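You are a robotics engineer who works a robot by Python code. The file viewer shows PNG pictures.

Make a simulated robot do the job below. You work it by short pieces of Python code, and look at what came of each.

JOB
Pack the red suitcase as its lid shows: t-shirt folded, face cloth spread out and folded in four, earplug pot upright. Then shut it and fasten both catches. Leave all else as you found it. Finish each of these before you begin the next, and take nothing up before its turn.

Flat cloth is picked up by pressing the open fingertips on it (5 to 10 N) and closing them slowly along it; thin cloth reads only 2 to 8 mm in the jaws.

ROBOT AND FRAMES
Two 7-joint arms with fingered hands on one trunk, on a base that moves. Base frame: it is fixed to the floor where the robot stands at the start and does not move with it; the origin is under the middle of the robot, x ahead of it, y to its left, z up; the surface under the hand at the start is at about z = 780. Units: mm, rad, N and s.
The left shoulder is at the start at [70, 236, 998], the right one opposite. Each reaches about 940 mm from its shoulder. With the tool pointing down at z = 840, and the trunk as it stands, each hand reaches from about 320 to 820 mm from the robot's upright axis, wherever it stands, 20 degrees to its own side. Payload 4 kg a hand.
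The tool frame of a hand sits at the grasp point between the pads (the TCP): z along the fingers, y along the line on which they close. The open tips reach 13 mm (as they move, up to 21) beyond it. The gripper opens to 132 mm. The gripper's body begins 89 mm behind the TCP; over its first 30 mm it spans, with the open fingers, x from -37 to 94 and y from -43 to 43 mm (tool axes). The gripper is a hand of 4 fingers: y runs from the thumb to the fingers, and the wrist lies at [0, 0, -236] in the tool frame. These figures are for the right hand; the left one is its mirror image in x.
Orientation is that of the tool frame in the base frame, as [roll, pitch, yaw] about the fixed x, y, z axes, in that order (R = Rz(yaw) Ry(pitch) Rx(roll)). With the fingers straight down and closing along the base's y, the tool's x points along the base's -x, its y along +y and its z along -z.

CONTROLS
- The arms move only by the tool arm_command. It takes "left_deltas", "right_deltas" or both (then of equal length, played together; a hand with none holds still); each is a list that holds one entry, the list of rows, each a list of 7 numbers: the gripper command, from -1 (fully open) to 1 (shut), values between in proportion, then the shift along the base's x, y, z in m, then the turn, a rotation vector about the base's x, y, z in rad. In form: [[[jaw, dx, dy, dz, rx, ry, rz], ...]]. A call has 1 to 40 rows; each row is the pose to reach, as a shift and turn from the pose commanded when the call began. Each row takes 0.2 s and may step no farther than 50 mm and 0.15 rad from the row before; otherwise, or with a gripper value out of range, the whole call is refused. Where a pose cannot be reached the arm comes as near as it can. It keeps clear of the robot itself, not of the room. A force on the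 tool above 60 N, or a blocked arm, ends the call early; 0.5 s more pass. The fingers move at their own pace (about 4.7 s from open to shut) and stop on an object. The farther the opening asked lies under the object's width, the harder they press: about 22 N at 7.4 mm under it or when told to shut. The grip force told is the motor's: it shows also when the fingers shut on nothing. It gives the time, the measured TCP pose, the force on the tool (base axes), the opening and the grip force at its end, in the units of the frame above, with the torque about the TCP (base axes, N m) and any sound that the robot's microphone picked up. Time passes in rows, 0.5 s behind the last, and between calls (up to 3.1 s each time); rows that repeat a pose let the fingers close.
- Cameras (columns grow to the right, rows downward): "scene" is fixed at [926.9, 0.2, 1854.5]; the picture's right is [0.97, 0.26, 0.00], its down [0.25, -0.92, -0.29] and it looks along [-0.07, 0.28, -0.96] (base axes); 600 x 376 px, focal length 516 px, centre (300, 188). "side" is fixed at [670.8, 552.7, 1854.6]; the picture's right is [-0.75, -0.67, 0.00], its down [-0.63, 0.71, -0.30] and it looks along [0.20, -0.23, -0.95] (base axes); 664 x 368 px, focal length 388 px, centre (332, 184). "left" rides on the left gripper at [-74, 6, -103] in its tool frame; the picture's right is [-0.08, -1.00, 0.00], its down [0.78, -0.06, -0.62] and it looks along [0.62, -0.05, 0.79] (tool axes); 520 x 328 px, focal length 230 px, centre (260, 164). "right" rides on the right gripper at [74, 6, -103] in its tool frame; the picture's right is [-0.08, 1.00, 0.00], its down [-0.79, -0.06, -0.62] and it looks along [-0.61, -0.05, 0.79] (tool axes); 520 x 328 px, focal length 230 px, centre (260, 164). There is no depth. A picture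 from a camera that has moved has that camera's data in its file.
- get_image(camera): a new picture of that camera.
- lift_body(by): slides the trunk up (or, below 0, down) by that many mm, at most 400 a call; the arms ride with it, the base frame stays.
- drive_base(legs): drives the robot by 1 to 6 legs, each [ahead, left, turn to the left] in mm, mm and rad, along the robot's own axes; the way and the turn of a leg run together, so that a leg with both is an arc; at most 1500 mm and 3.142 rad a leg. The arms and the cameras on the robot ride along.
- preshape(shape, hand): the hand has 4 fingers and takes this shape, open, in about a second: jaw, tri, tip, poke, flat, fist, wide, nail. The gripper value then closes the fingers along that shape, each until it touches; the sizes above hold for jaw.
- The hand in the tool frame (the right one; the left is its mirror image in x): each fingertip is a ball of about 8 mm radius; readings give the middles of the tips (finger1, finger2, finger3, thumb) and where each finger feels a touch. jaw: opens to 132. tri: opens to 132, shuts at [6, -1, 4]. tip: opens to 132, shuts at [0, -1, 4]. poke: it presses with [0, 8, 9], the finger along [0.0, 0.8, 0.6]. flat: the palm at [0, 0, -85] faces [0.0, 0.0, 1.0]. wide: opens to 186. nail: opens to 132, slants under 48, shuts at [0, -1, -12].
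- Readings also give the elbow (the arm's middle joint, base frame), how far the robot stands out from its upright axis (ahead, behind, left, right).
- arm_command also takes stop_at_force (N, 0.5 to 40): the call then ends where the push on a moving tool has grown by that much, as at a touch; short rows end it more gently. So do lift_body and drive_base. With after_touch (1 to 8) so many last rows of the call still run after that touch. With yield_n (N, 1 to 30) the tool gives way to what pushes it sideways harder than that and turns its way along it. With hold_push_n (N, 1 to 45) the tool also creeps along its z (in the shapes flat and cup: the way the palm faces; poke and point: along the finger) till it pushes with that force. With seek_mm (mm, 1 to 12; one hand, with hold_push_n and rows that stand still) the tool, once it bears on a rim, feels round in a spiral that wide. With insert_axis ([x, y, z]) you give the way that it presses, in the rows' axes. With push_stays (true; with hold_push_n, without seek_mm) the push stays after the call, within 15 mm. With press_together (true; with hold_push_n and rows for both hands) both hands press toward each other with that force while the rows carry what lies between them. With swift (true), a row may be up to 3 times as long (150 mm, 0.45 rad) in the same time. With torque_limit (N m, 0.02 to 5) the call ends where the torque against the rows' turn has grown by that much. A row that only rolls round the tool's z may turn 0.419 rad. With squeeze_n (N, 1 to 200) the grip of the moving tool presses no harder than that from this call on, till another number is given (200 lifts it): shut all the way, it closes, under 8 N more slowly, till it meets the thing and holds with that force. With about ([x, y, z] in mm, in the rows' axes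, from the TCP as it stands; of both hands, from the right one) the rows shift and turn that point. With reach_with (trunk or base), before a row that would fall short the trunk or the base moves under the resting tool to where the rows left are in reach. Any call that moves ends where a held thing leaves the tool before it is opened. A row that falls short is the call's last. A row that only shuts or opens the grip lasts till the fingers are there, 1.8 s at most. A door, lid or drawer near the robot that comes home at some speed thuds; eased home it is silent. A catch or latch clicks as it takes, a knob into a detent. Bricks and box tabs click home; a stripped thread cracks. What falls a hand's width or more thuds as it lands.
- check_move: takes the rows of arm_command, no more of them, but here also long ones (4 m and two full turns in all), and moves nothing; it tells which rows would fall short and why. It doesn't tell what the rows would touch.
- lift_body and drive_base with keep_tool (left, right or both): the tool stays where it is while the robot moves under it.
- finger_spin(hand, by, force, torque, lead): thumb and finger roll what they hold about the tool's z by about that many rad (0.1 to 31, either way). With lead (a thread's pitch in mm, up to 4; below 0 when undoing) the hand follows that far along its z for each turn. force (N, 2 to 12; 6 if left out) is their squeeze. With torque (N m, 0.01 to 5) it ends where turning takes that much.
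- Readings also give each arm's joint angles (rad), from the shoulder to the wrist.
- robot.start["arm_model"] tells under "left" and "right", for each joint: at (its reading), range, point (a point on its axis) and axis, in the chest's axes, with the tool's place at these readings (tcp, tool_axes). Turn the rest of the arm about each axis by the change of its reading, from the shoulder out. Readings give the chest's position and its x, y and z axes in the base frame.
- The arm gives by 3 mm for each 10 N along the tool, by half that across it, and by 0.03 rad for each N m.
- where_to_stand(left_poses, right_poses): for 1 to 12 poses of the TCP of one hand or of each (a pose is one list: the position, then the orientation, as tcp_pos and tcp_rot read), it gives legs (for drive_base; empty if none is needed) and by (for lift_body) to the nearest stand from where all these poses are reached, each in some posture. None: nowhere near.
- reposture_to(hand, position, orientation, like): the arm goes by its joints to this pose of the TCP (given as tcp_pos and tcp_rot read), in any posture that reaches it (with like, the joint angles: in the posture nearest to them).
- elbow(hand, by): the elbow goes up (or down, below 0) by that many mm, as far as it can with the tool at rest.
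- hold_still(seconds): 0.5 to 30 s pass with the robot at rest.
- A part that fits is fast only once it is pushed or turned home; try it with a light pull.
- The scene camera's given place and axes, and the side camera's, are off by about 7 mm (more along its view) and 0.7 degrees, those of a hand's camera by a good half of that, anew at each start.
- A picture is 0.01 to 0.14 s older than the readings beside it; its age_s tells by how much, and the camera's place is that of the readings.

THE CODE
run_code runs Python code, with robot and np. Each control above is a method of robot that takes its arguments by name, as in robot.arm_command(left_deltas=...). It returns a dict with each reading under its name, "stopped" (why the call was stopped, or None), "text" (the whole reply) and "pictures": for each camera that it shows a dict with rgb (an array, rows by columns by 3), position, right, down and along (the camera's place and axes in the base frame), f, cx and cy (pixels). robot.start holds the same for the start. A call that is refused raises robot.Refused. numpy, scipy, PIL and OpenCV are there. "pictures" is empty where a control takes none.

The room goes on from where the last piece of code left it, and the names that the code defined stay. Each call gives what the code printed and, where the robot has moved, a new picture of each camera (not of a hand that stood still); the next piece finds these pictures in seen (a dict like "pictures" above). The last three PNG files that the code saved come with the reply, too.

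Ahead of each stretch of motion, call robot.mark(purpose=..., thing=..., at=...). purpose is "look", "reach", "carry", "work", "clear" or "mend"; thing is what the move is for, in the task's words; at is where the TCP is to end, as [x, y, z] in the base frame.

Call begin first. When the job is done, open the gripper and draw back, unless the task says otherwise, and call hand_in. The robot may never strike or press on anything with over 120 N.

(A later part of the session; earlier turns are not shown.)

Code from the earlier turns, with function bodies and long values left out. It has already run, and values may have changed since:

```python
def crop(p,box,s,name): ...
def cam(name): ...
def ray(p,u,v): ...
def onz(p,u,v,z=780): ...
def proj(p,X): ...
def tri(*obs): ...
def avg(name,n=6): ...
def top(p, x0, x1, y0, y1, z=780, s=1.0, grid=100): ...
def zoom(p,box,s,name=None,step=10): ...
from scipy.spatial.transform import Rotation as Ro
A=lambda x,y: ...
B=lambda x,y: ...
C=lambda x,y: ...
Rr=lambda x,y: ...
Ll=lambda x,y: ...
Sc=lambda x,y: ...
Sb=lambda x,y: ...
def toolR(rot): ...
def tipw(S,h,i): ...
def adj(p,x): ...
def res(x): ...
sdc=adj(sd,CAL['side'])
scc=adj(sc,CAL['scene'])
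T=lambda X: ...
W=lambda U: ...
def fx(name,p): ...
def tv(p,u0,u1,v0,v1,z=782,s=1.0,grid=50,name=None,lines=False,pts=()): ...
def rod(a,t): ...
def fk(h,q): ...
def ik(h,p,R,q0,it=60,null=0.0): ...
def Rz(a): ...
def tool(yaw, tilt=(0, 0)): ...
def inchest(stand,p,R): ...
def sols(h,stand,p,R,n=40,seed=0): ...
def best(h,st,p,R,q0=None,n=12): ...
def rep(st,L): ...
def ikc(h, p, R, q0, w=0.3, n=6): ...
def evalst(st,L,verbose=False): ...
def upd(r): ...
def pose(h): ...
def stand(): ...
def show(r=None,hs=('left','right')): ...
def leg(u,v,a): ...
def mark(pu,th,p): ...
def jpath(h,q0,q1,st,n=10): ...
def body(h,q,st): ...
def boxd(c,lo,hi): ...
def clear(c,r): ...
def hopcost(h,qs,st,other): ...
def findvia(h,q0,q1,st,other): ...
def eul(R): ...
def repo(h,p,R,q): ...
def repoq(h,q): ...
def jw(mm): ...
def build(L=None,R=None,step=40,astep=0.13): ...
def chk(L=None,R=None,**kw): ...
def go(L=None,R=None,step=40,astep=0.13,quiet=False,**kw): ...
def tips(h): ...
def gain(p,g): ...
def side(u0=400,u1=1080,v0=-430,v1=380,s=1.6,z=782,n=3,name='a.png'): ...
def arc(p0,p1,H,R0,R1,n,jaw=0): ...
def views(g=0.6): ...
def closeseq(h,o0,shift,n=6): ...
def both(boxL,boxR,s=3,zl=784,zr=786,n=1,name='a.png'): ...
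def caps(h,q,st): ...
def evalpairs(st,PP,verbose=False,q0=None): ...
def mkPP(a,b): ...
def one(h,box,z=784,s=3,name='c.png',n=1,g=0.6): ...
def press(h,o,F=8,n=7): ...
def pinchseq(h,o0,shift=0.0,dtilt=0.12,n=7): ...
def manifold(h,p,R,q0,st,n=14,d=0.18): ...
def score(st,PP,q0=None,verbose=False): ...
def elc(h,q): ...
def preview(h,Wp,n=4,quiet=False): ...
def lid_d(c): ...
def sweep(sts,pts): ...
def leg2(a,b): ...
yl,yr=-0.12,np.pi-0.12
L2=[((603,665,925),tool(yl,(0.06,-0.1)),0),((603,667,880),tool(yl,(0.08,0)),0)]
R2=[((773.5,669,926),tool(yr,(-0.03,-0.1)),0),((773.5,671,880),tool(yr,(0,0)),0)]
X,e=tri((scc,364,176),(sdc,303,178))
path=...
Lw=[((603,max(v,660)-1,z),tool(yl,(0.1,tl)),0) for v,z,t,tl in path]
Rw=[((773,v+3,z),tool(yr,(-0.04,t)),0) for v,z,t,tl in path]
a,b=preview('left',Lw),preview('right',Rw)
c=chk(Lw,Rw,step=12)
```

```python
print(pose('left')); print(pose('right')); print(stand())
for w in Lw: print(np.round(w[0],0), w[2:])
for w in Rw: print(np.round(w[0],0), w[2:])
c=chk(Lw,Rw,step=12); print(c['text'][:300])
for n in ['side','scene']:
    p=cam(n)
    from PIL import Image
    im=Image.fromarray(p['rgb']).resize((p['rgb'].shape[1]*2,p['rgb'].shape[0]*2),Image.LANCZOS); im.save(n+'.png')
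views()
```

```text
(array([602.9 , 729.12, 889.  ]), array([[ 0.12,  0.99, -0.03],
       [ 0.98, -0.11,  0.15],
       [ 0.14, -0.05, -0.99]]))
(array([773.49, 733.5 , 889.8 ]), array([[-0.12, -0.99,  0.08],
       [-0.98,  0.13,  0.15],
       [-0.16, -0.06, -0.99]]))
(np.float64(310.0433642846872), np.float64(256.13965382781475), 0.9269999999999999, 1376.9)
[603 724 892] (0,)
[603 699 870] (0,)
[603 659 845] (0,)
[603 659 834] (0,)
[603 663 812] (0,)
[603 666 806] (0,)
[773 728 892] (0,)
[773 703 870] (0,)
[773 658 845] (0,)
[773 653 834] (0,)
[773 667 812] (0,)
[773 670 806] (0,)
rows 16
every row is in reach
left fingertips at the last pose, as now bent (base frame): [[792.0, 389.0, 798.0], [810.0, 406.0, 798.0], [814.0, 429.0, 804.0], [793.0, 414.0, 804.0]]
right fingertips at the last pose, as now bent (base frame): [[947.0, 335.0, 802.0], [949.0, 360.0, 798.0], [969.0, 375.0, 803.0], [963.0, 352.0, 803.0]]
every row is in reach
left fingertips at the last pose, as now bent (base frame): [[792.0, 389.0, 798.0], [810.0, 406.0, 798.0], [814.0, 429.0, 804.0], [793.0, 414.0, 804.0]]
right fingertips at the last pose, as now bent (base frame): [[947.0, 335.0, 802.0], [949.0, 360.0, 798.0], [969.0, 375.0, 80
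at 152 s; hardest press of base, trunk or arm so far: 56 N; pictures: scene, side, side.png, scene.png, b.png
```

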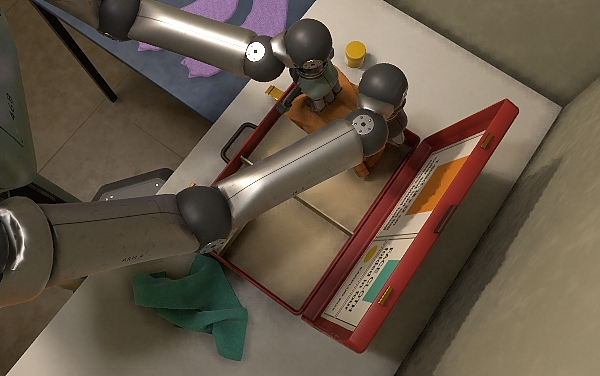

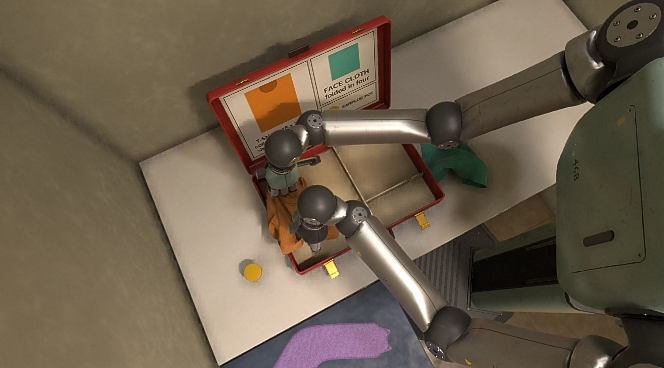

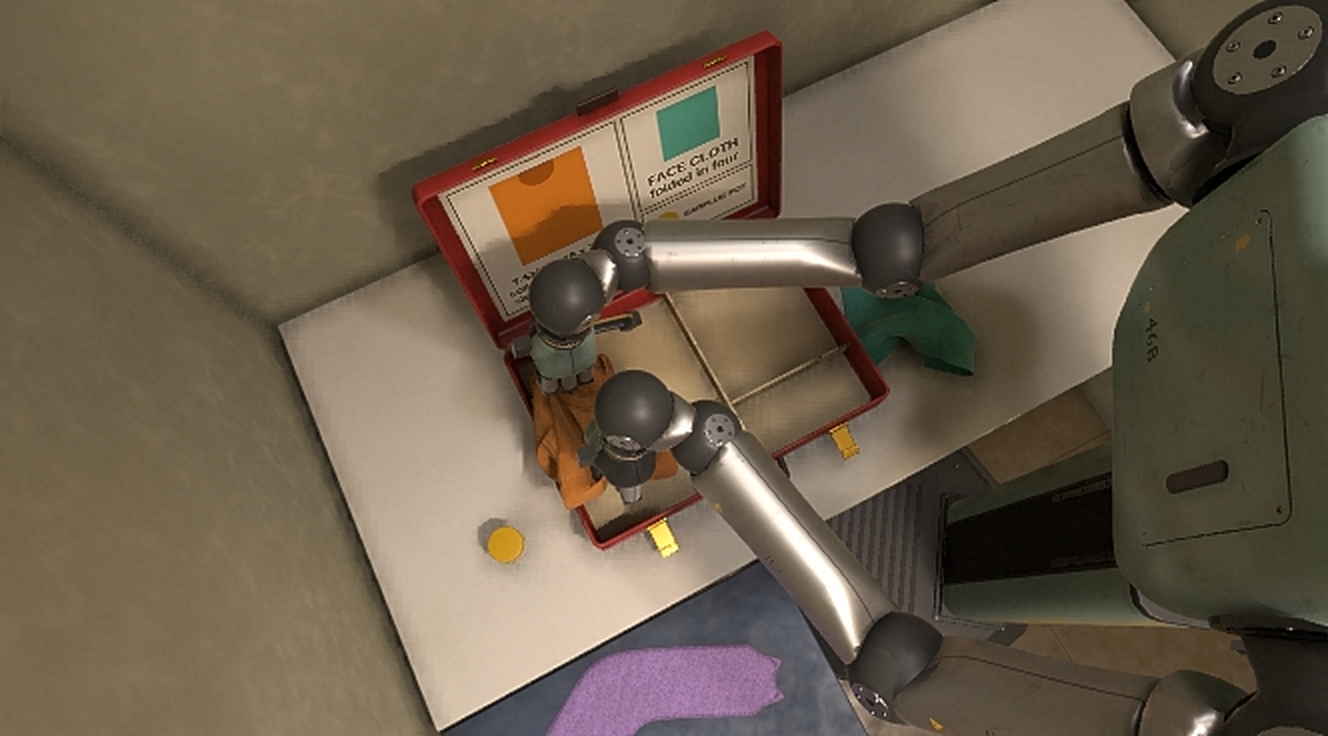

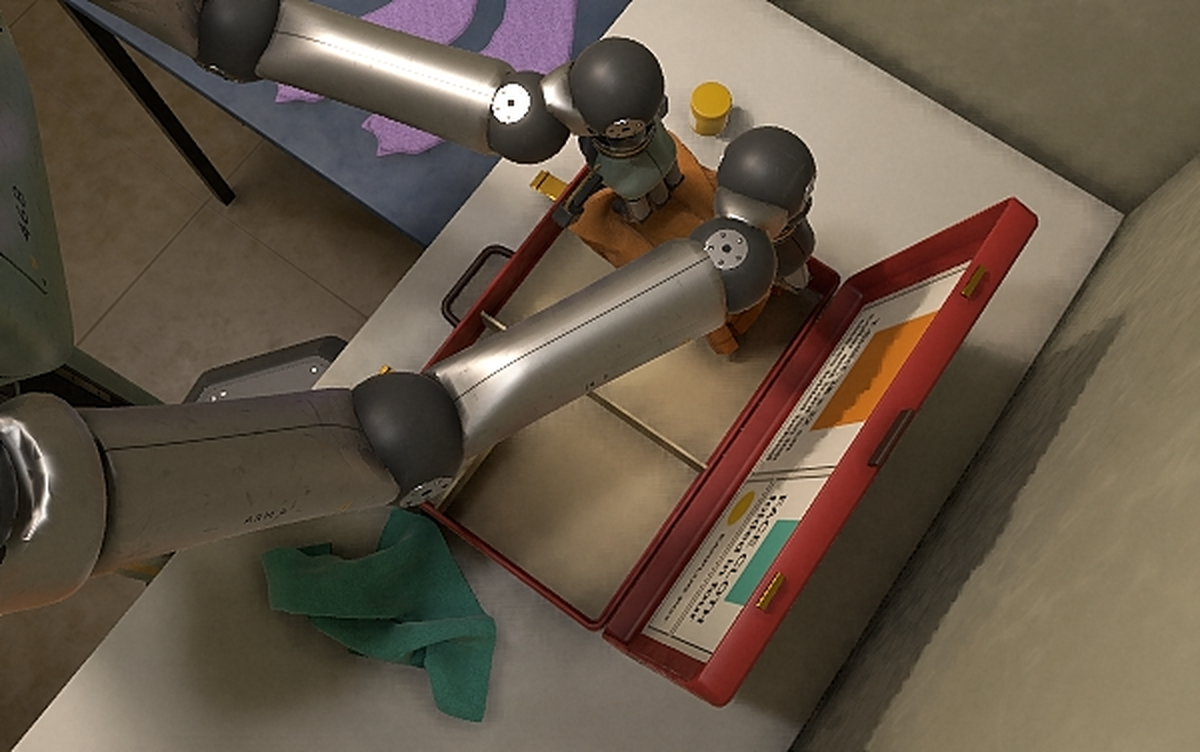

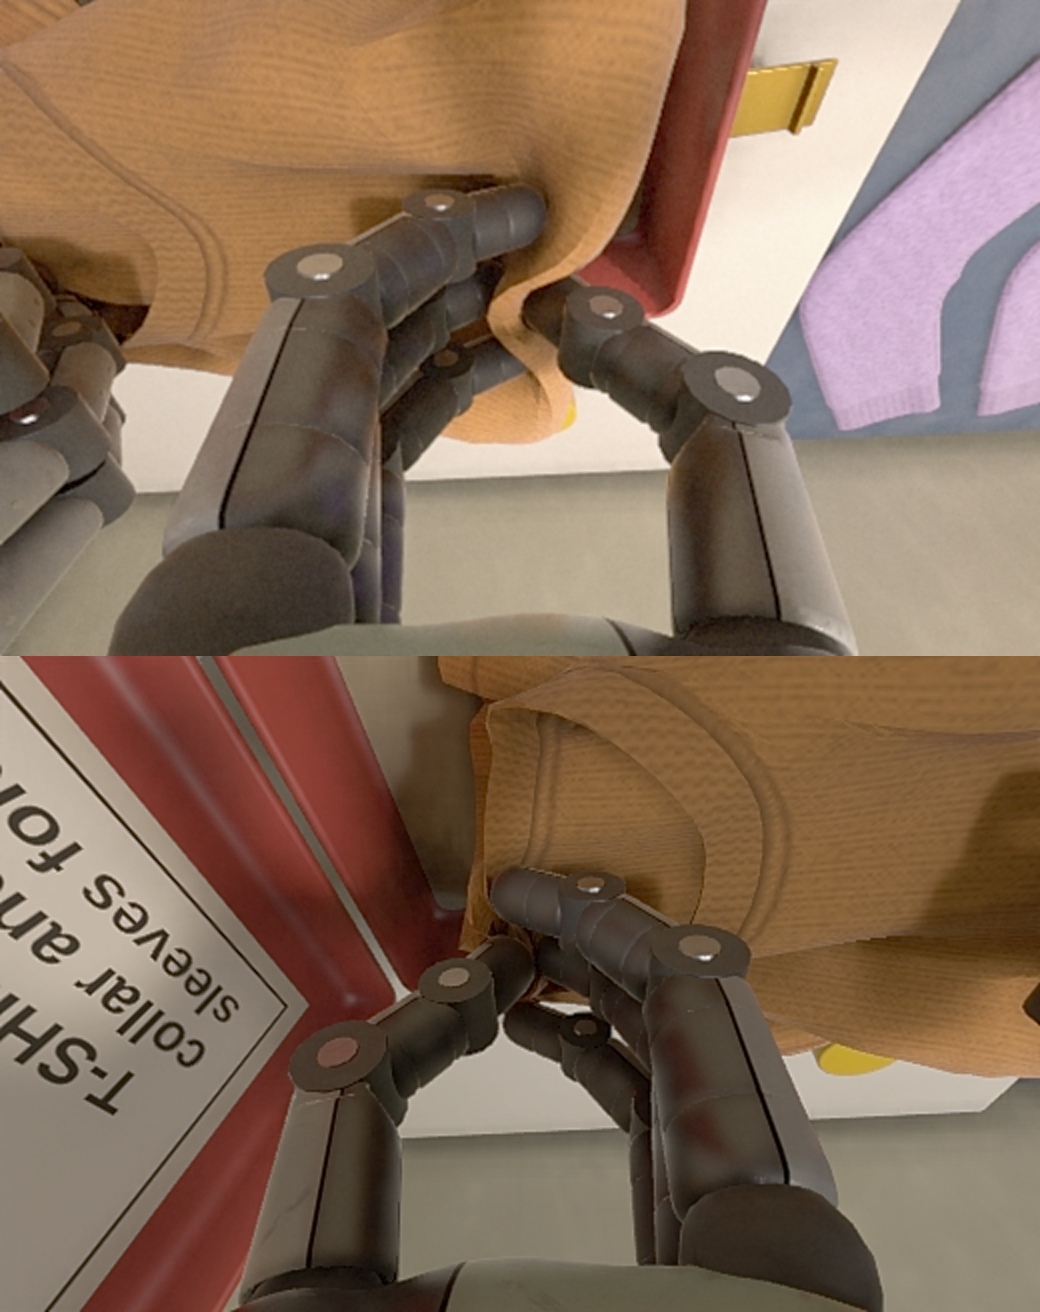

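```python
mark('carry','t-shirt',(688,667,806))
r=go(Lw[:3],Rw[:3],step=12)
views()
for n in ['side','scene']:
    p=cam(n)
    if n=='side': zoom(p,(200,90,420,300),5,'side.png',50)
    else: zoom(p,(220,30,460,260),4,'scene.png',50)
```

```text
| left joints allow a turn about the tool's z of: [3.142, -4.363]
 | right joints allow a turn about the tool's z of: [1.396, -1.92]
 | hardest press of base, trunk or arm so far: 56 N
 | stops so far: 1
t 154.5 stand [ 310.08  256.05    0.93 1376.9 ]
left [603.6 658.8 844.4] z [-0.1   0.17 -0.98] y [ 0.99 -0.11 -0.12] F [-2.1 -1.3  2.2] open 1.2 grip 11.5 el [ 281.  556. 1065.] q [ 0.4  -0.02 -0.92  1.39  0.62 -1.79 -0.8 ]
right [772.8 657.7 844.3] z [ 0.04 -0.32 -0.95] y [-0.99  0.1  -0.08] F [-0.1 -0.9 -1.1] open 0.0 grip 12.6 el [ 661.  406. 1153.] q [ 0.78 -0.12 -0.22  0.65 -0.59 -1.74 -1.27]
at 155 s; hardest press of base, trunk or arm so far: 56 N; pictures: scene, right, left, side, b.png, side.png, scene.png
```

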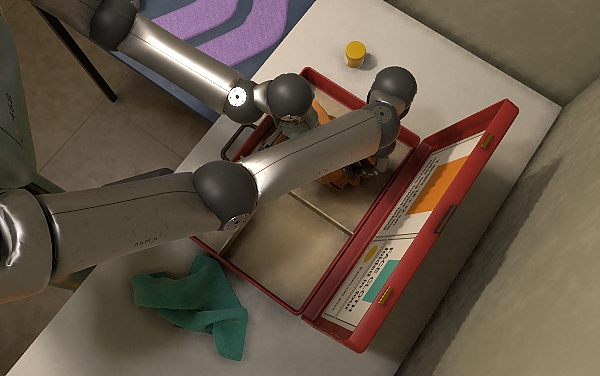

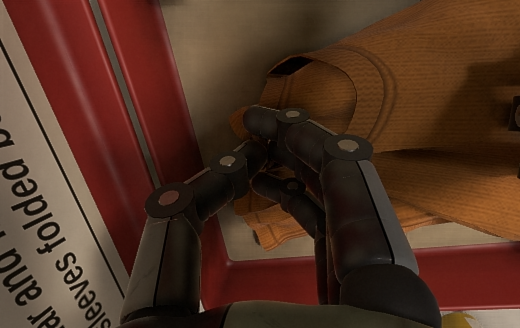

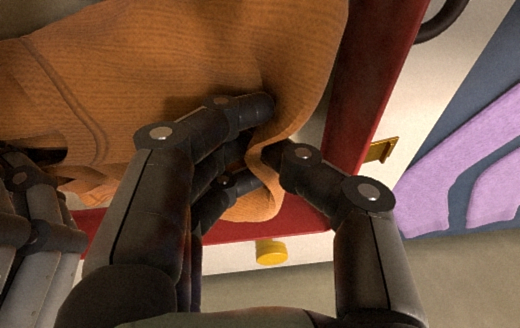

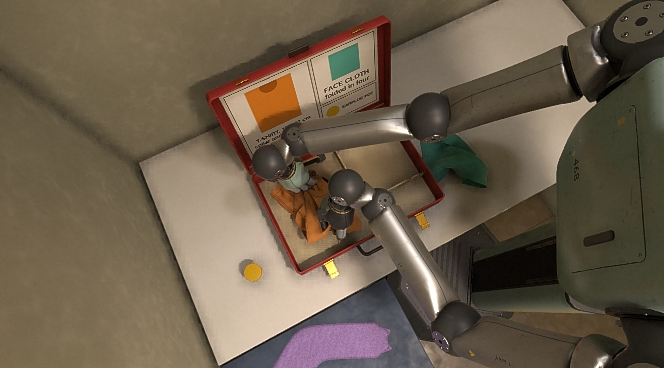

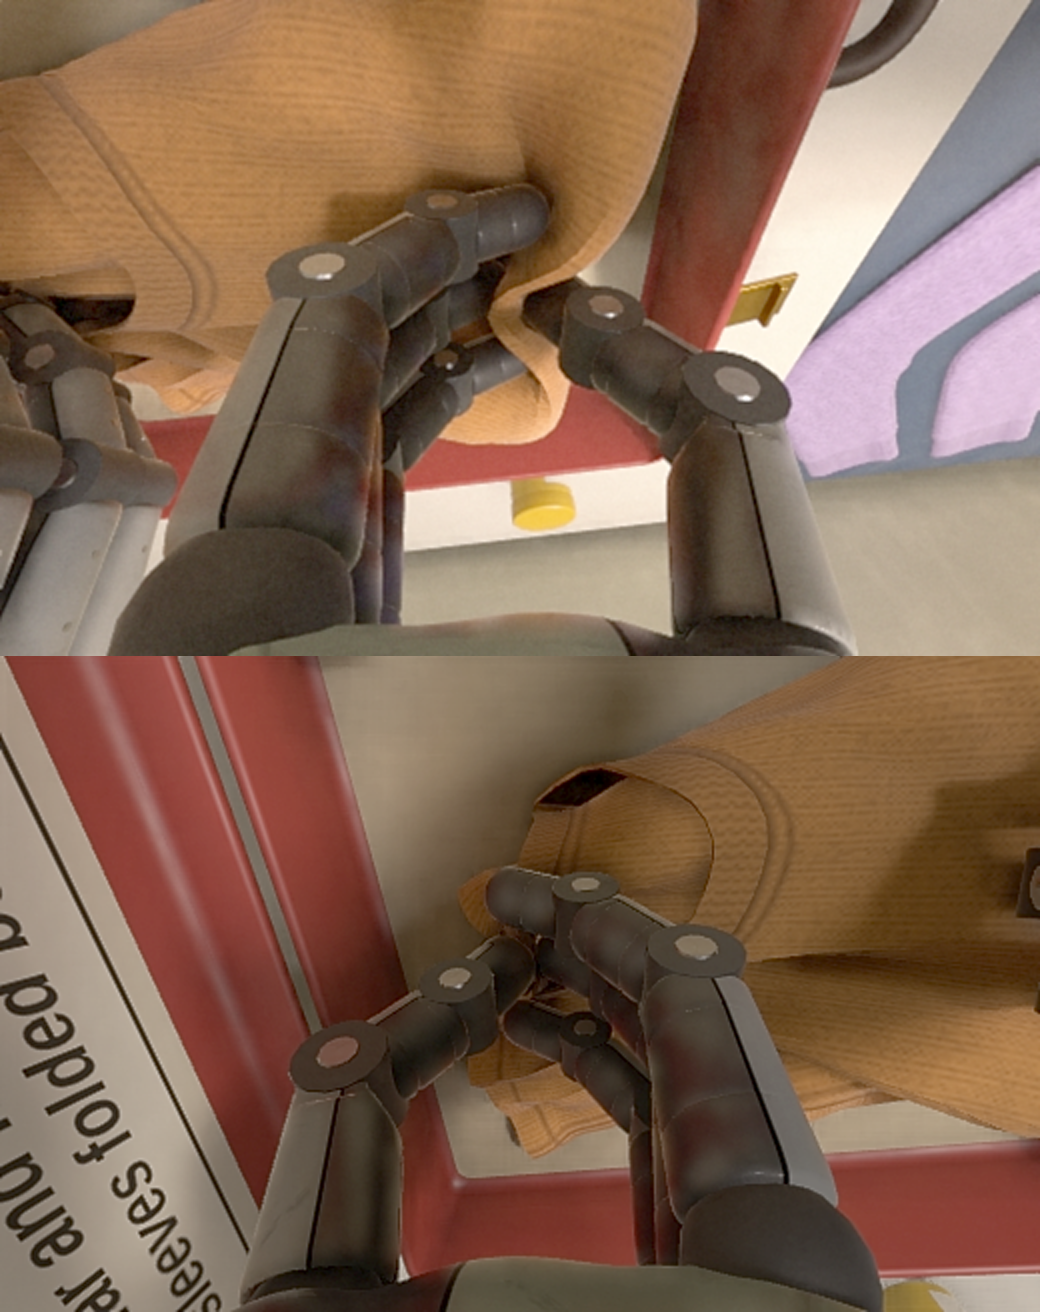

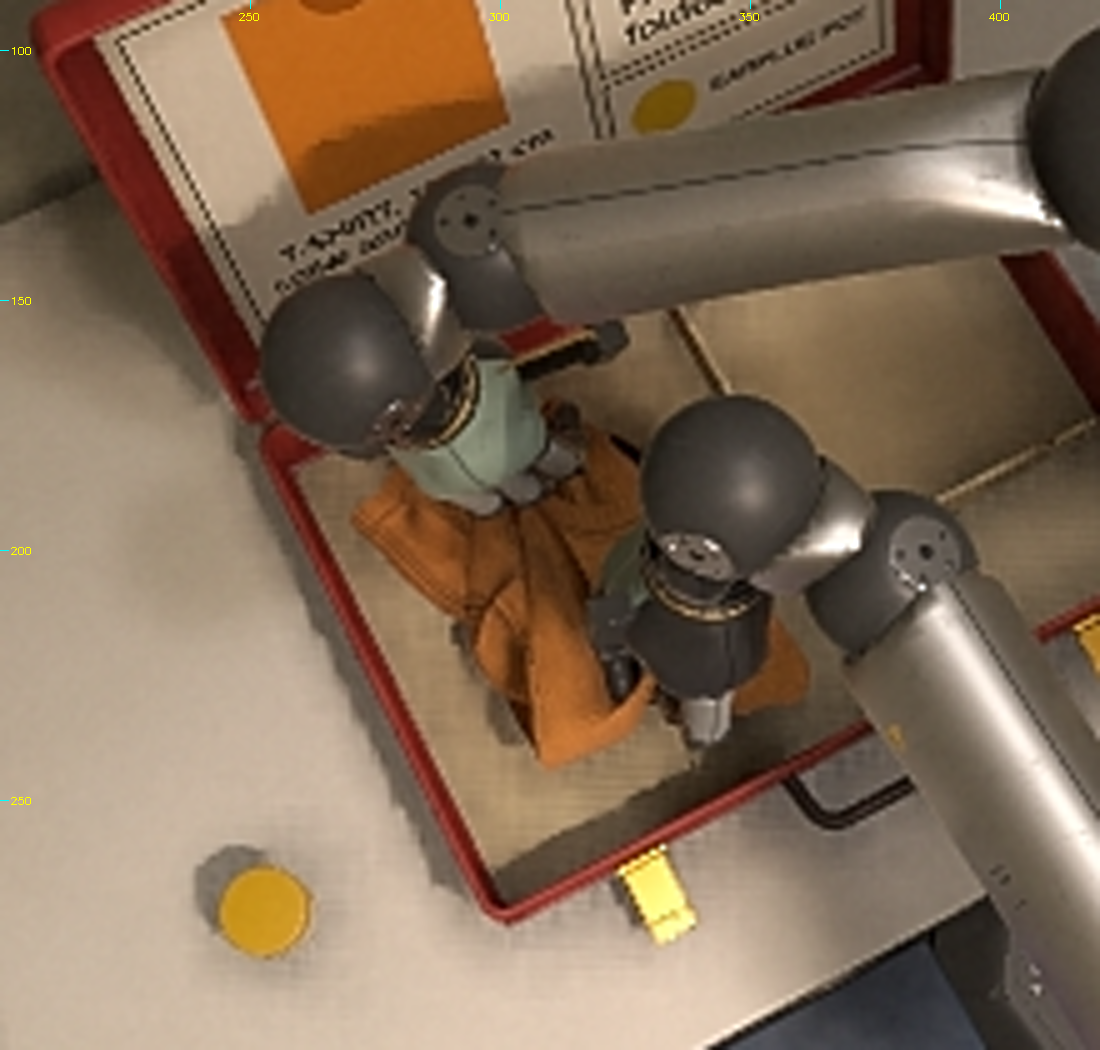

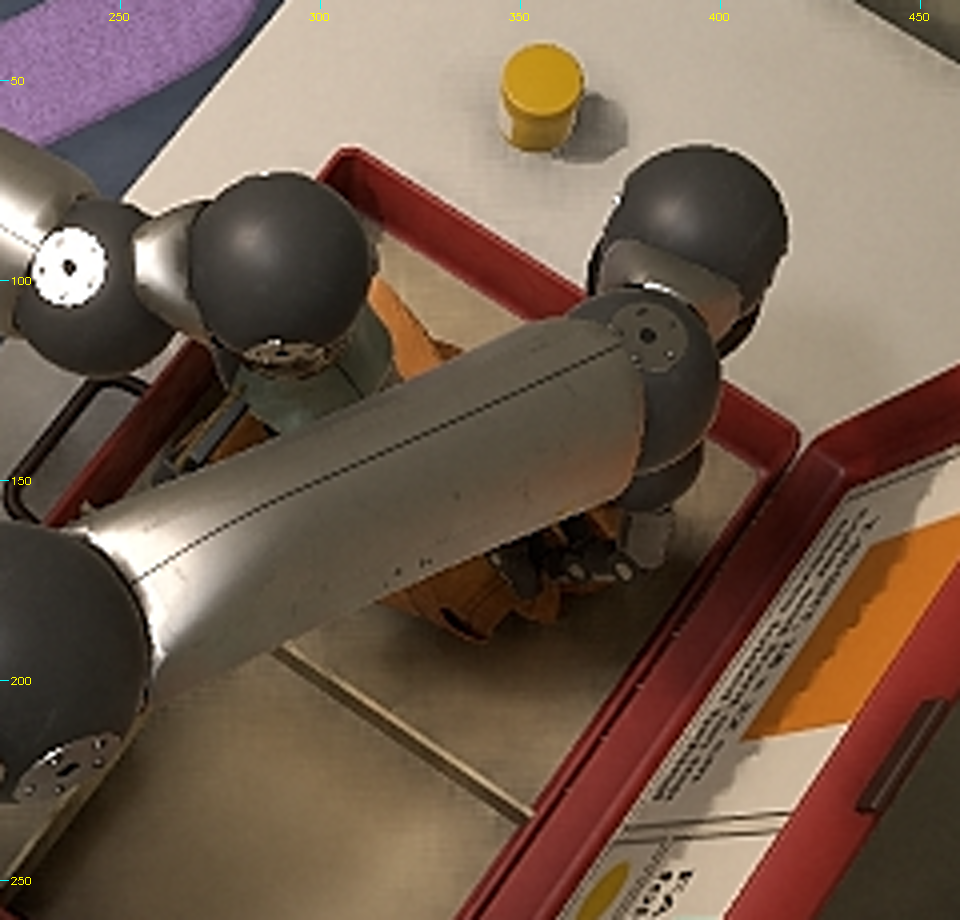

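```python
p=avg('scene',6); p=fx('scene',p) if False else p
zoom(gain(p,1.8),(305,140,395,205),12,'scene.png',10)
q=avg('right',4); zoom(gain(q,1.8),(190,0,520,270),3.5,'c.png',50)
```

```text
at 155 s; hardest press of base, trunk or arm so far: 56 N; pictures: scene.png, c.png
```

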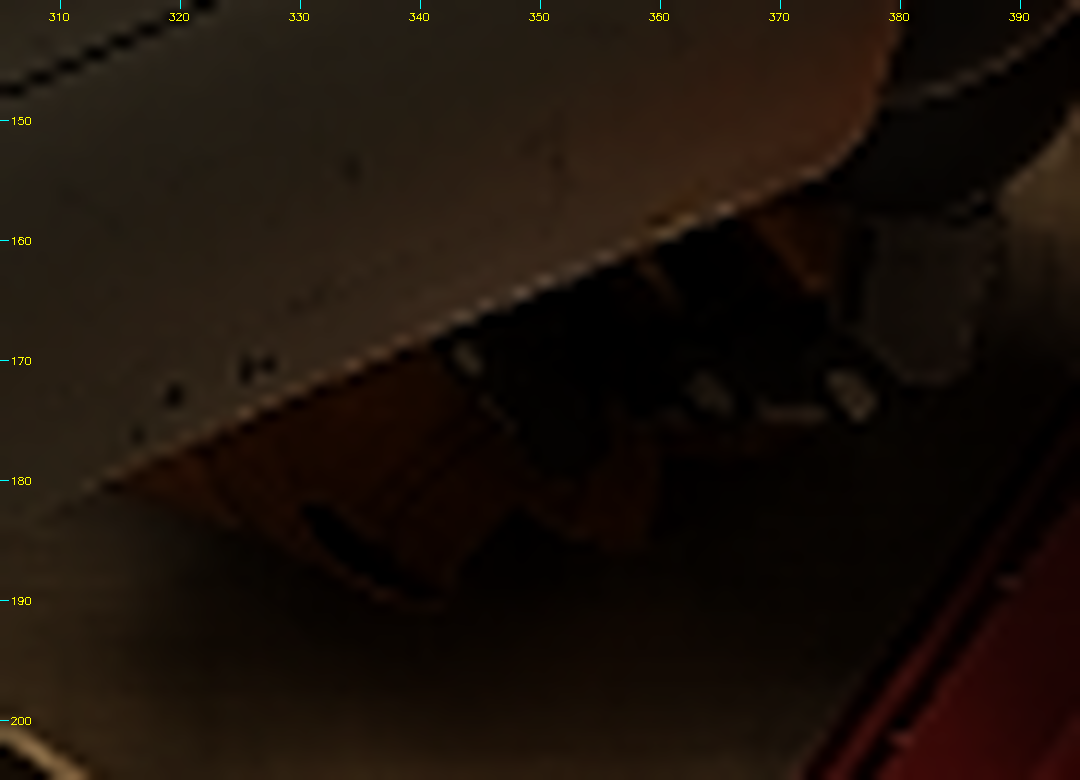

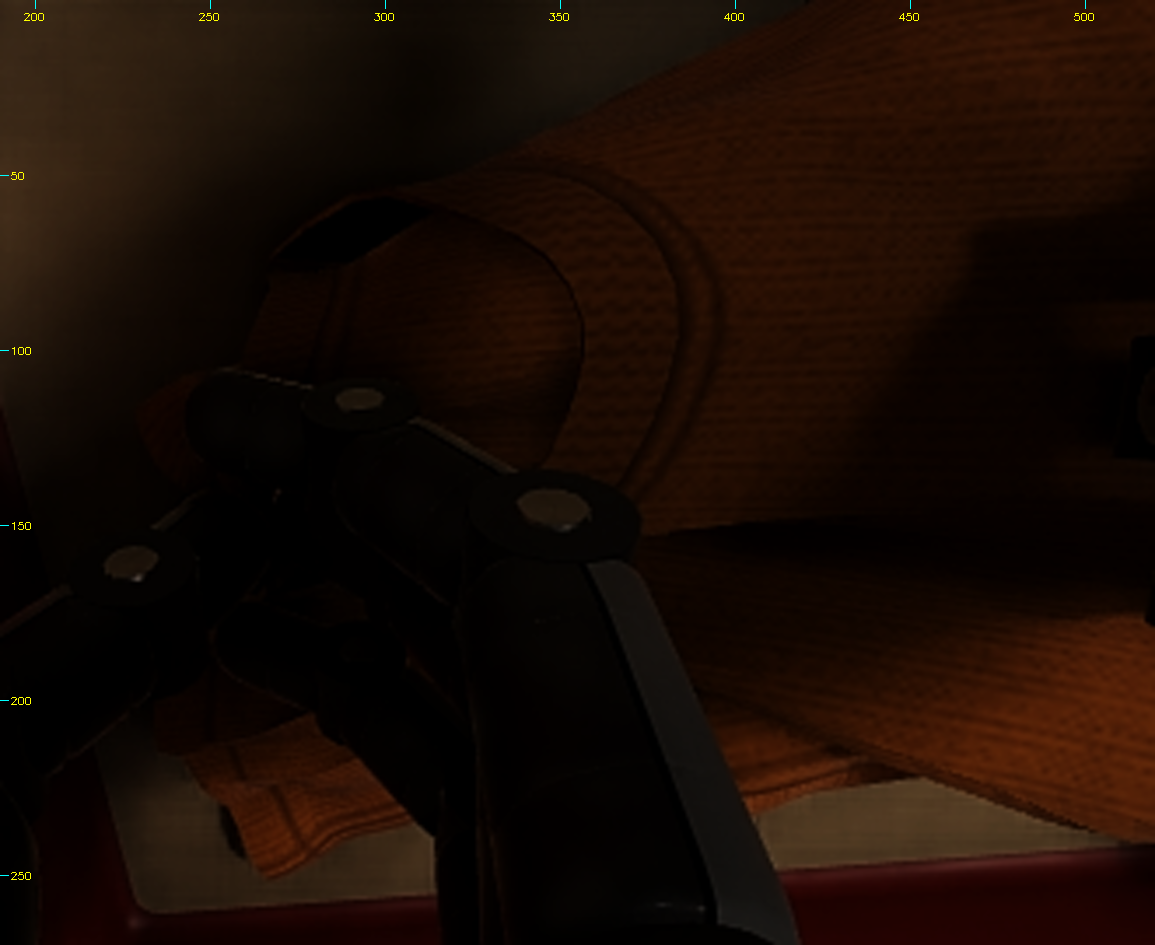

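```python
zoom(gain(p,0.5),(305,140,395,205),12,'scene.png',10)
zoom(gain(q,0.5),(190,0,520,270),3.5,'c.png',50)
ps=fx('scene',p)
for px in [(358,185),(368,177),(341,190),(331,182),(315,181)]:
    print(px,[onz(ps,*px,z).round() for z in (790,810,830)])
print(tips('right'))
```

```text
(358, 185) [array([960., 329., 790.]), array([960., 323., 810.]), array([959., 316., 830.])]
(368, 177) [array([977., 352., 790.]), array([976., 345., 810.]), array([975., 339., 830.])]
(341, 190) [array([928., 309., 790.]), array([927., 303., 810.]), array([927., 297., 830.])]
(331, 182) [array([903., 321., 790.]), array([903., 315., 810.]), array([903., 308., 830.])]
(315, 181) [array([869., 314., 790.]), array([870., 308., 810.]), array([871., 302., 830.])]
[[769.   634.77 848.67]
 [760.7  657.42 836.9 ]
 [774.87 678.57 834.84]
 [776.1  656.53 842.51]]
at 155 s; hardest press of base, trunk or arm so far: 56 N; pictures: scene.png, c.png
```

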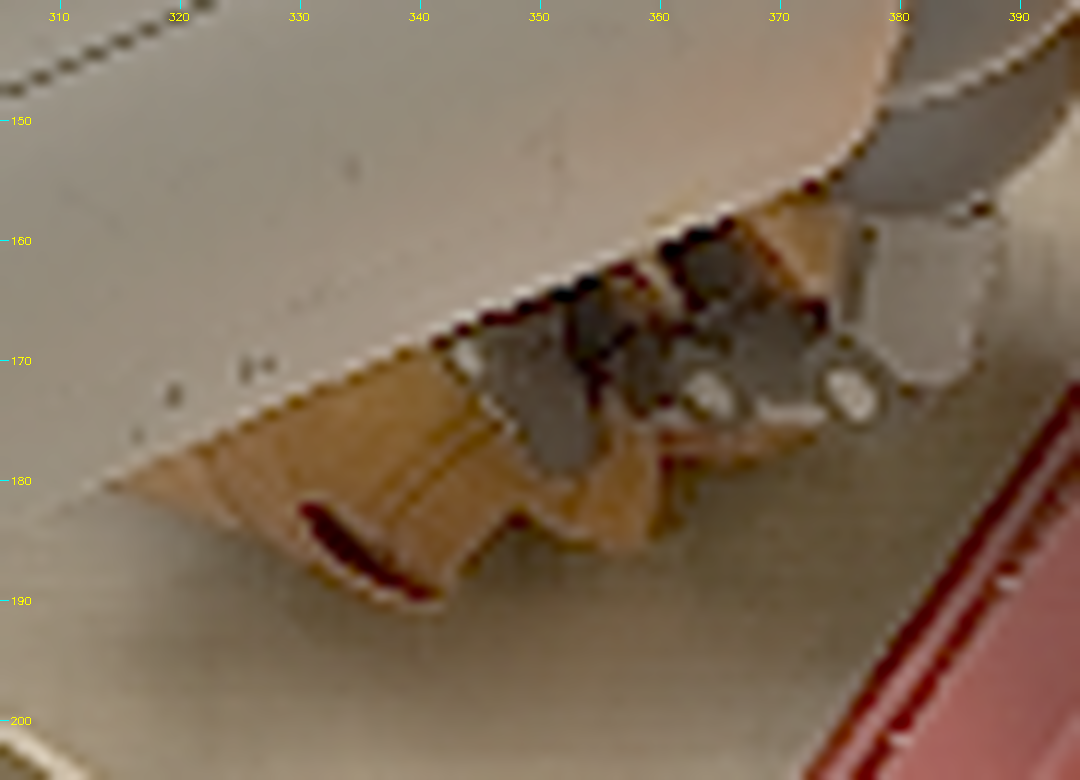

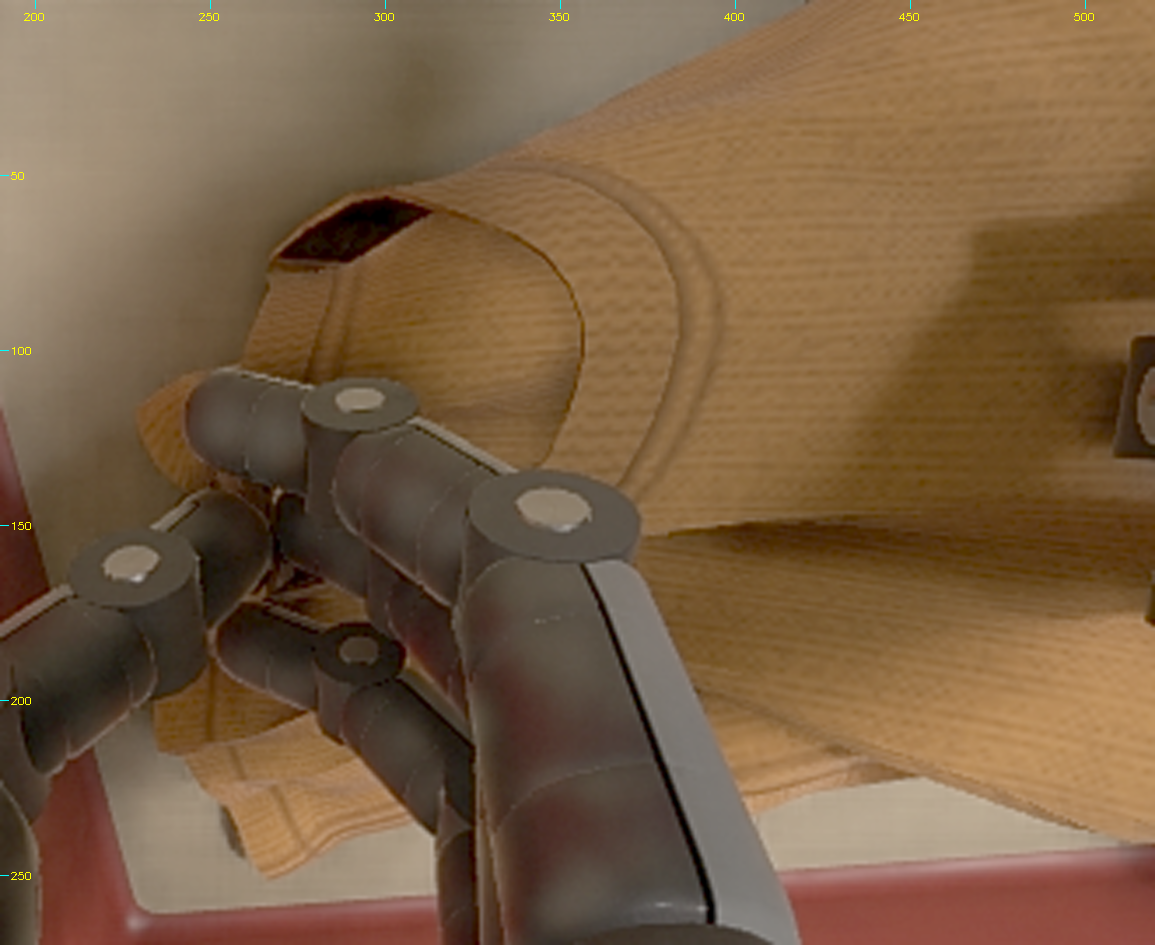

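```python
def pair(path,uL=603,uR=773,tuL=0.1,tuR=-0.03):
    L=[((uL,v,z),tool(-0.12,(tuL,tl)),0) for v,z,tr,tl in path]
    R=[((uR,v,z),tool(np.pi-0.12,(tuR,tr)),0) for v,z,tr,tl in path]
    return L,R
print(Ro.from_matrix(Rw[2][1]@tool(np.pi-0.12).T).as_rotvec(),Ro.from_matrix(Lw[2][1]@tool(-0.12).T).as_rotvec())
path=[(680,885,.2,-.15),(700,935,.1,-.15),(745,940,0,-.15),(735,900,0,-.15),(718,875,0,-.15),(742,815,0,-.15),(667,806,0,-.12)]
L,R=pair(path)
print(preview('left',L),preview('right',R))
c=chk(L,R,step=30)
```

```text
[-0.33 -0.04  0.  ] [ 0.17  0.1  -0.  ]
left [603. 680. 885.] True [ 0.45 -0.01 -0.86  1.43  0.6  -1.88 -0.84] el [ 288.  571. 1075.] chest [ 238.  207. -302.]
left [603. 700. 935.] True [ 0.53  0.02 -0.84  1.5   0.58 -2.   -0.85] el [ 293.  594. 1088.] chest [ 260.  217. -289.]
left [603. 745. 940.] True [ 0.56  0.01 -0.74  1.42  0.56 -1.96 -0.93] el [ 301.  603. 1096.] chest [ 272.  216. -280.]
left [603. 735. 900.] True [ 0.51 -0.02 -0.74  1.36  0.57 -1.86 -0.93] el [ 298.  586. 1087.] chest [ 257.  208. -290.]
left [603. 718. 875.] True [ 0.47 -0.03 -0.76  1.34  0.58 -1.81 -0.91] el [ 295.  573. 1079.] chest [ 245.  202. -297.]
left [603. 742. 815.] True [ 0.45 -0.1  -0.63  1.12  0.53 -1.6  -0.97] el [ 311.  556. 1080.] chest [ 240.  180. -297.]
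left [603. 667. 806.] True [ 0.36 -0.1  -0.77  1.23  0.6  -1.65 -0.9 ] el [ 295.  531. 1065.] chest [ 211.  177. -311.]
right [773. 680. 885.] True [ 0.73 -0.13 -0.11  0.84 -0.66 -1.79 -1.26] el [ 654.  400. 1143.] chest [ 321. -189. -234.]
right [773. 700. 935.] True [ 0.72 -0.18 -0.02  1.   -0.71 -1.88 -1.27] el [ 640.  403. 1141.] chest [ 316. -176. -236.]
right [773. 745. 940.] True [ 0.8  -0.17 -0.08  0.88 -0.66 -1.71 -1.26] el [ 653.  417. 1162.] chest [ 335. -177. -215.]
right [773. 735. 900.] True [ 0.76 -0.13 -0.13  0.85 -0.65 -1.62 -1.26] el [ 657.  405. 1150.] chest [ 328. -188. -227.]
right [773. 718. 875.] True [ 0.7  -0.1  -0.15  0.89 -0.66 -1.59 -1.25] el [ 656.  390. 1135.] chest [ 314. -196. -242.]
right [773. 742. 815.] True [ 0.88 -0.13 -0.32  0.41 -0.43 -1.25 -1.38] el [ 667.  428. 1183.] chest [ 351. -182. -194.]
right [773. 667. 806.] True [ 0.57 -0.01 -0.21  0.94 -0.73 -1.46 -1.18] el [ 659.  345. 1102.] chest [ 281. -226. -275.]
215 300
rows 16
every row is in reach
left fingertips at the last pose, as now bent (base frame): [[792.0, 390.0, 799.0], [810.0, 407.0, 798.0], [814.0, 431.0, 805.0], [793.0, 415.0, 804.0]]
right fingertips at the last pose, as now bent (base frame): [[947.0, 332.0, 803.0], [947.0, 358.0, 799.0], [968.0, 373.0, 804.0], [962.0, 350.0, 804.0]]
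at 155 s; hardest press of base, trunk or arm so far: 56 N; pictures: scene, side
```

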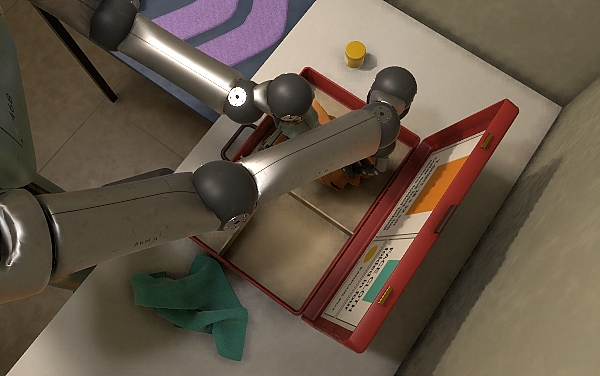

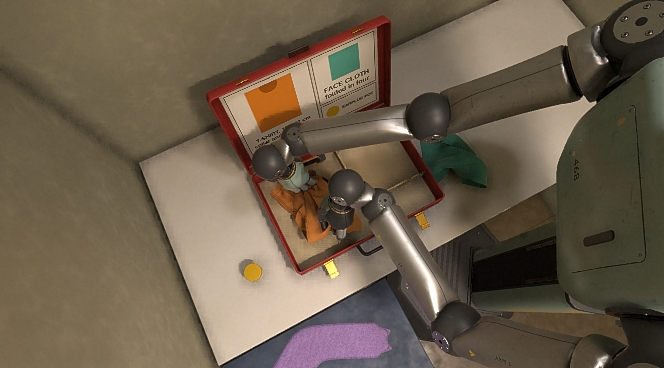

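```python
p=avg('side',8); zoom(gain(p,0.7),(260,160,370,255),10,'side.png',10)
ps=fx('side',p)
for px in [(271,194),(278,184),(295,213),(297,222),(305,230),(309,243),(361,226),(322,175)]:
    print(px,[T(onz(ps,*px,z)).round() for z in (790,820)])
```

```text
(271, 194) [array([787., 765., 790.]), array([778., 764., 820.])]
(278, 184) [array([805., 734., 790.]), array([795., 735., 820.])]
(295, 213) [array([706., 728., 790.]), array([698., 729., 820.])]
(297, 222) [array([680., 735., 790.]), array([673., 735., 820.])]
(305, 230) [array([649., 725., 790.]), array([643., 726., 820.])]
(309, 243) [array([612., 731., 790.]), array([607., 732., 820.])]
(361, 226) [array([587., 582., 790.]), array([583., 587., 820.])]
(322, 175) [array([771., 609., 790.]), array([761., 613., 820.])]
at 155 s; hardest press of base, trunk or arm so far: 56 N; pictures: side.png
```

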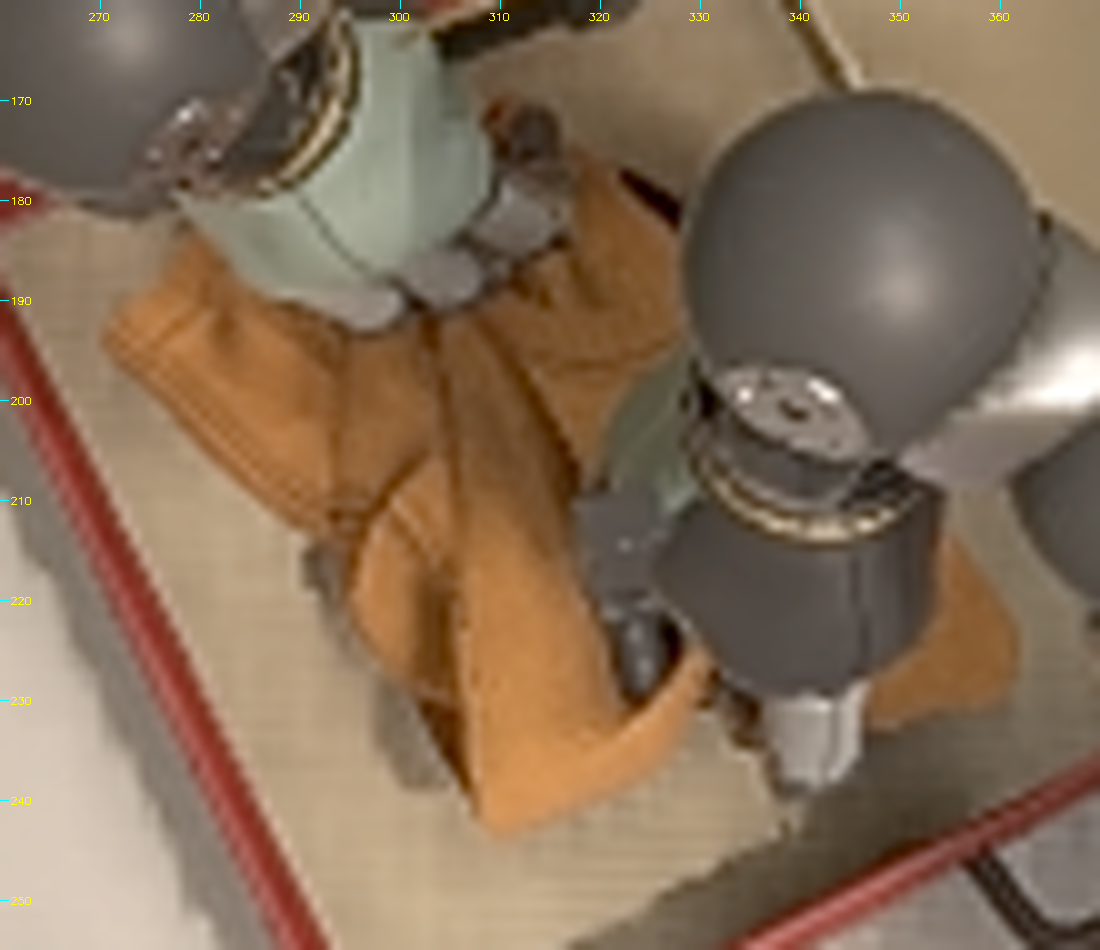

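```python
L=[((603,665,870),tool(-0.12,(0.03,-0.17)),0),((603,667,895),tool(-0.12,(-0.05,-0.15)),0)]
R=[((755,667,890),tool(np.pi-0.12,(0.1,0.1)),0),((728,667,935),tool(np.pi-0.12,(0.28,-0.12)),0)]
print(preview('left',L),preview('right',R))
c=chk(L,R,step=15)
```

```text
left [603. 665. 870.] True [ 0.39  0.01 -0.88  1.49  0.62 -1.79 -0.83] el [ 270.  558. 1064.] chest [ 218.  213. -313.]
left [603. 667. 895.] True [ 0.36  0.03 -0.82  1.6   0.63 -1.81 -0.86] el [ 259.  556. 1060.] chest [ 209.  221. -317.]
right [755. 667. 890.] True [ 0.62 -0.19  0.12  1.04 -0.76 -1.87 -1.31] el [ 623.  385. 1117.] chest [ 291. -173. -260.]
right [728. 667. 935.] True [ 0.55 -0.4   0.46  1.34 -0.79 -1.98 -1.52] el [ 558.  396. 1114.] chest [ 261. -114. -263.]
239 241
rows 8
right hand would fall short: row 7 (row 7: the arm would meet the robot's body; short by 4.0 mm and 0.017 rad; another posture of the arm reaches the last pose; with reach_with the robot looks for a place from which the rows are in reach)
left fingertips at the last pose, as now bent (base frame): [[793.0, 390.0, 887.0], [811.0, 407.0, 889.0], [814.0, 430.0, 895.0], [794.0, 415.0, 893.0]]
right fingertips at the last pose, as now bent (base frame): [[904.0, 348.0, 930.0], [904.0, 375.0, 932.0], [926.0, 389.0, 935.0], [920.0, 366.0, 932.0]]
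at 155 s; hardest press of base, trunk or arm so far: 56 N; pictures: scene, side
```

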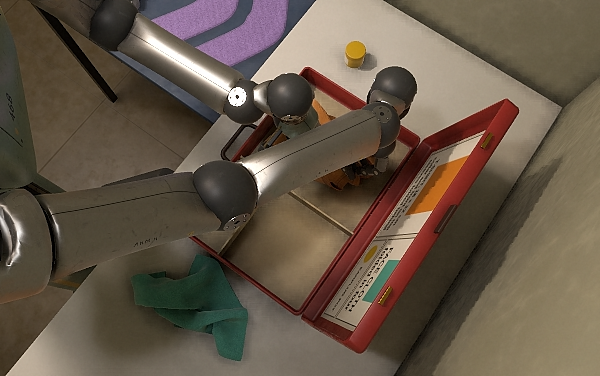

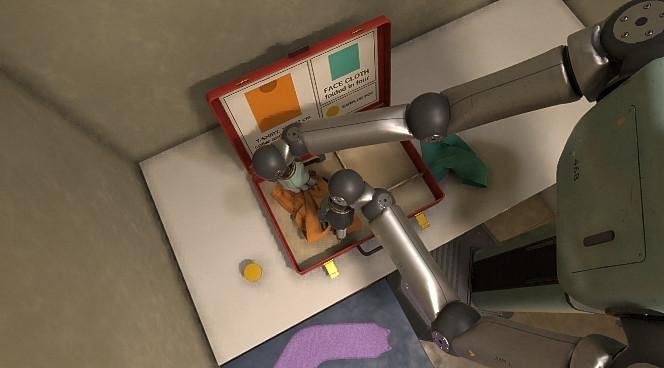

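```python
for uR,uL,tu in [(755,635,-0.3),(750,630,-0.3),(750,620,-0.25)]:
    L=[((612,665,868),tool(-0.12,(-0.08,-0.15)),0),((uL,667,890),tool(-0.12,(tu,-0.1)),0)]
    R=[((765,667,890),tool(np.pi-0.12,(0.0,0.12)),0),((uR,667,930),tool(np.pi-0.12,(0.03,-0.05)),0)]
    print(preview('left',L),preview('right',R))
    c=chk(L,R,step=15)
```

```text
left [612. 665. 868.] True [ 0.31 -0.02 -0.78  1.54  0.62 -1.69 -0.89] el [ 261.  535. 1054.] chest [ 194.  207. -323.]
left [635. 667. 890.] True [ 0.16 -0.14 -0.54  1.65  0.57 -1.55 -1.07] el [ 264.  479. 1045.] chest [ 151.  170. -332.]
right [765. 667. 890.] True [ 0.61 -0.15 -0.    1.05 -0.74 -1.85 -1.26] el [ 632.  379. 1115.] chest [ 291. -184. -262.]
right [755. 667. 930.] True [ 0.51 -0.25  0.16  1.34 -0.81 -1.91 -1.33] el [ 590.  370. 1097.] chest [ 259. -155. -280.]
174 247
rows 7
every row is in reach
left fingertips at the last pose, as now bent (base frame): [[824.0, 378.0, 884.0], [841.0, 395.0, 888.0], [844.0, 419.0, 891.0], [824.0, 404.0, 886.0]]
right fingertips at the last pose, as now bent (base frame): [[930.0, 338.0, 926.0], [930.0, 364.0, 923.0], [952.0, 379.0, 929.0], [945.0, 356.0, 928.0]]
left [612. 665. 868.] True [ 0.31 -0.02 -0.78  1.54  0.62 -1.69 -0.89] el [ 261.  535. 1054.] chest [ 194.  207. -323.]
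left [630. 667. 890.] True [ 0.15 -0.13 -0.54  1.67  0.57 -1.55 -1.07] el [ 260.  478. 1044.] chest [ 147.  173. -333.]
right [765. 667. 890.] True [ 0.61 -0.15 -0.    1.05 -0.74 -1.85 -1.26] el [ 632.  379. 1115.] chest [ 291. -184. -262.]
right [750. 667. 930.] True [ 0.5  -0.26  0.15  1.35 -0.81 -1.91 -1.33] el [ 586.  369. 1096.] chest [ 256. -153. -281.]
175 243
rows 7
every row is in reach
left fingertips at the last pose, as now bent (base frame): [[819.0, 380.0, 884.0], [837.0, 397.0, 888.0], [839.0, 421.0, 891.0], [819.0, 405.0, 886.0]]
right fingertips at the last pose, as now bent (base frame): [[926.0, 340.0, 926.0], [926.0, 366.0, 923.0], [947.0, 381.0, 929.0], [941.0, 358.0, 928.0]]
left [612. 665. 868.] True [ 0.31 -0.02 -0.78  1.54  0.62 -1.69 -0.89] el [ 261.  535. 1054.] chest [ 194.  207. -323.]
left [620. 667. 890.] True [ 0.19 -0.09 -0.59  1.67  0.59 -1.61 -1.04] el [ 255.  494. 1044.] chest [ 157.  187. -333.]
right [765. 667. 890.] True [ 0.61 -0.15 -0.    1.05 -0.74 -1.85 -1.26] el [ 632.  379. 1115.] chest [ 291. -184. -262.]
right [750. 667. 930.] True [ 0.5  -0.26  0.15  1.35 -0.81 -1.91 -1.33] el [ 586.  369. 1096.] chest [ 256. -153. -281.]
192 243
rows 7
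every row is in reach
left fingertips at the last pose, as now bent (base frame): [[810.0, 383.0, 884.0], [827.0, 400.0, 887.0], [830.0, 424.0, 891.0], [810.0, 409.0, 886.0]]
right fingertips at the last pose, as now bent (base frame): [[926.0, 340.0, 926.0], [926.0, 366.0, 923.0], [947.0, 381.0, 929.0], [941.0, 358.0, 928.0]]
at 155 s; hardest press of base, trunk or arm so far: 56 N; pictures: scene, side
```

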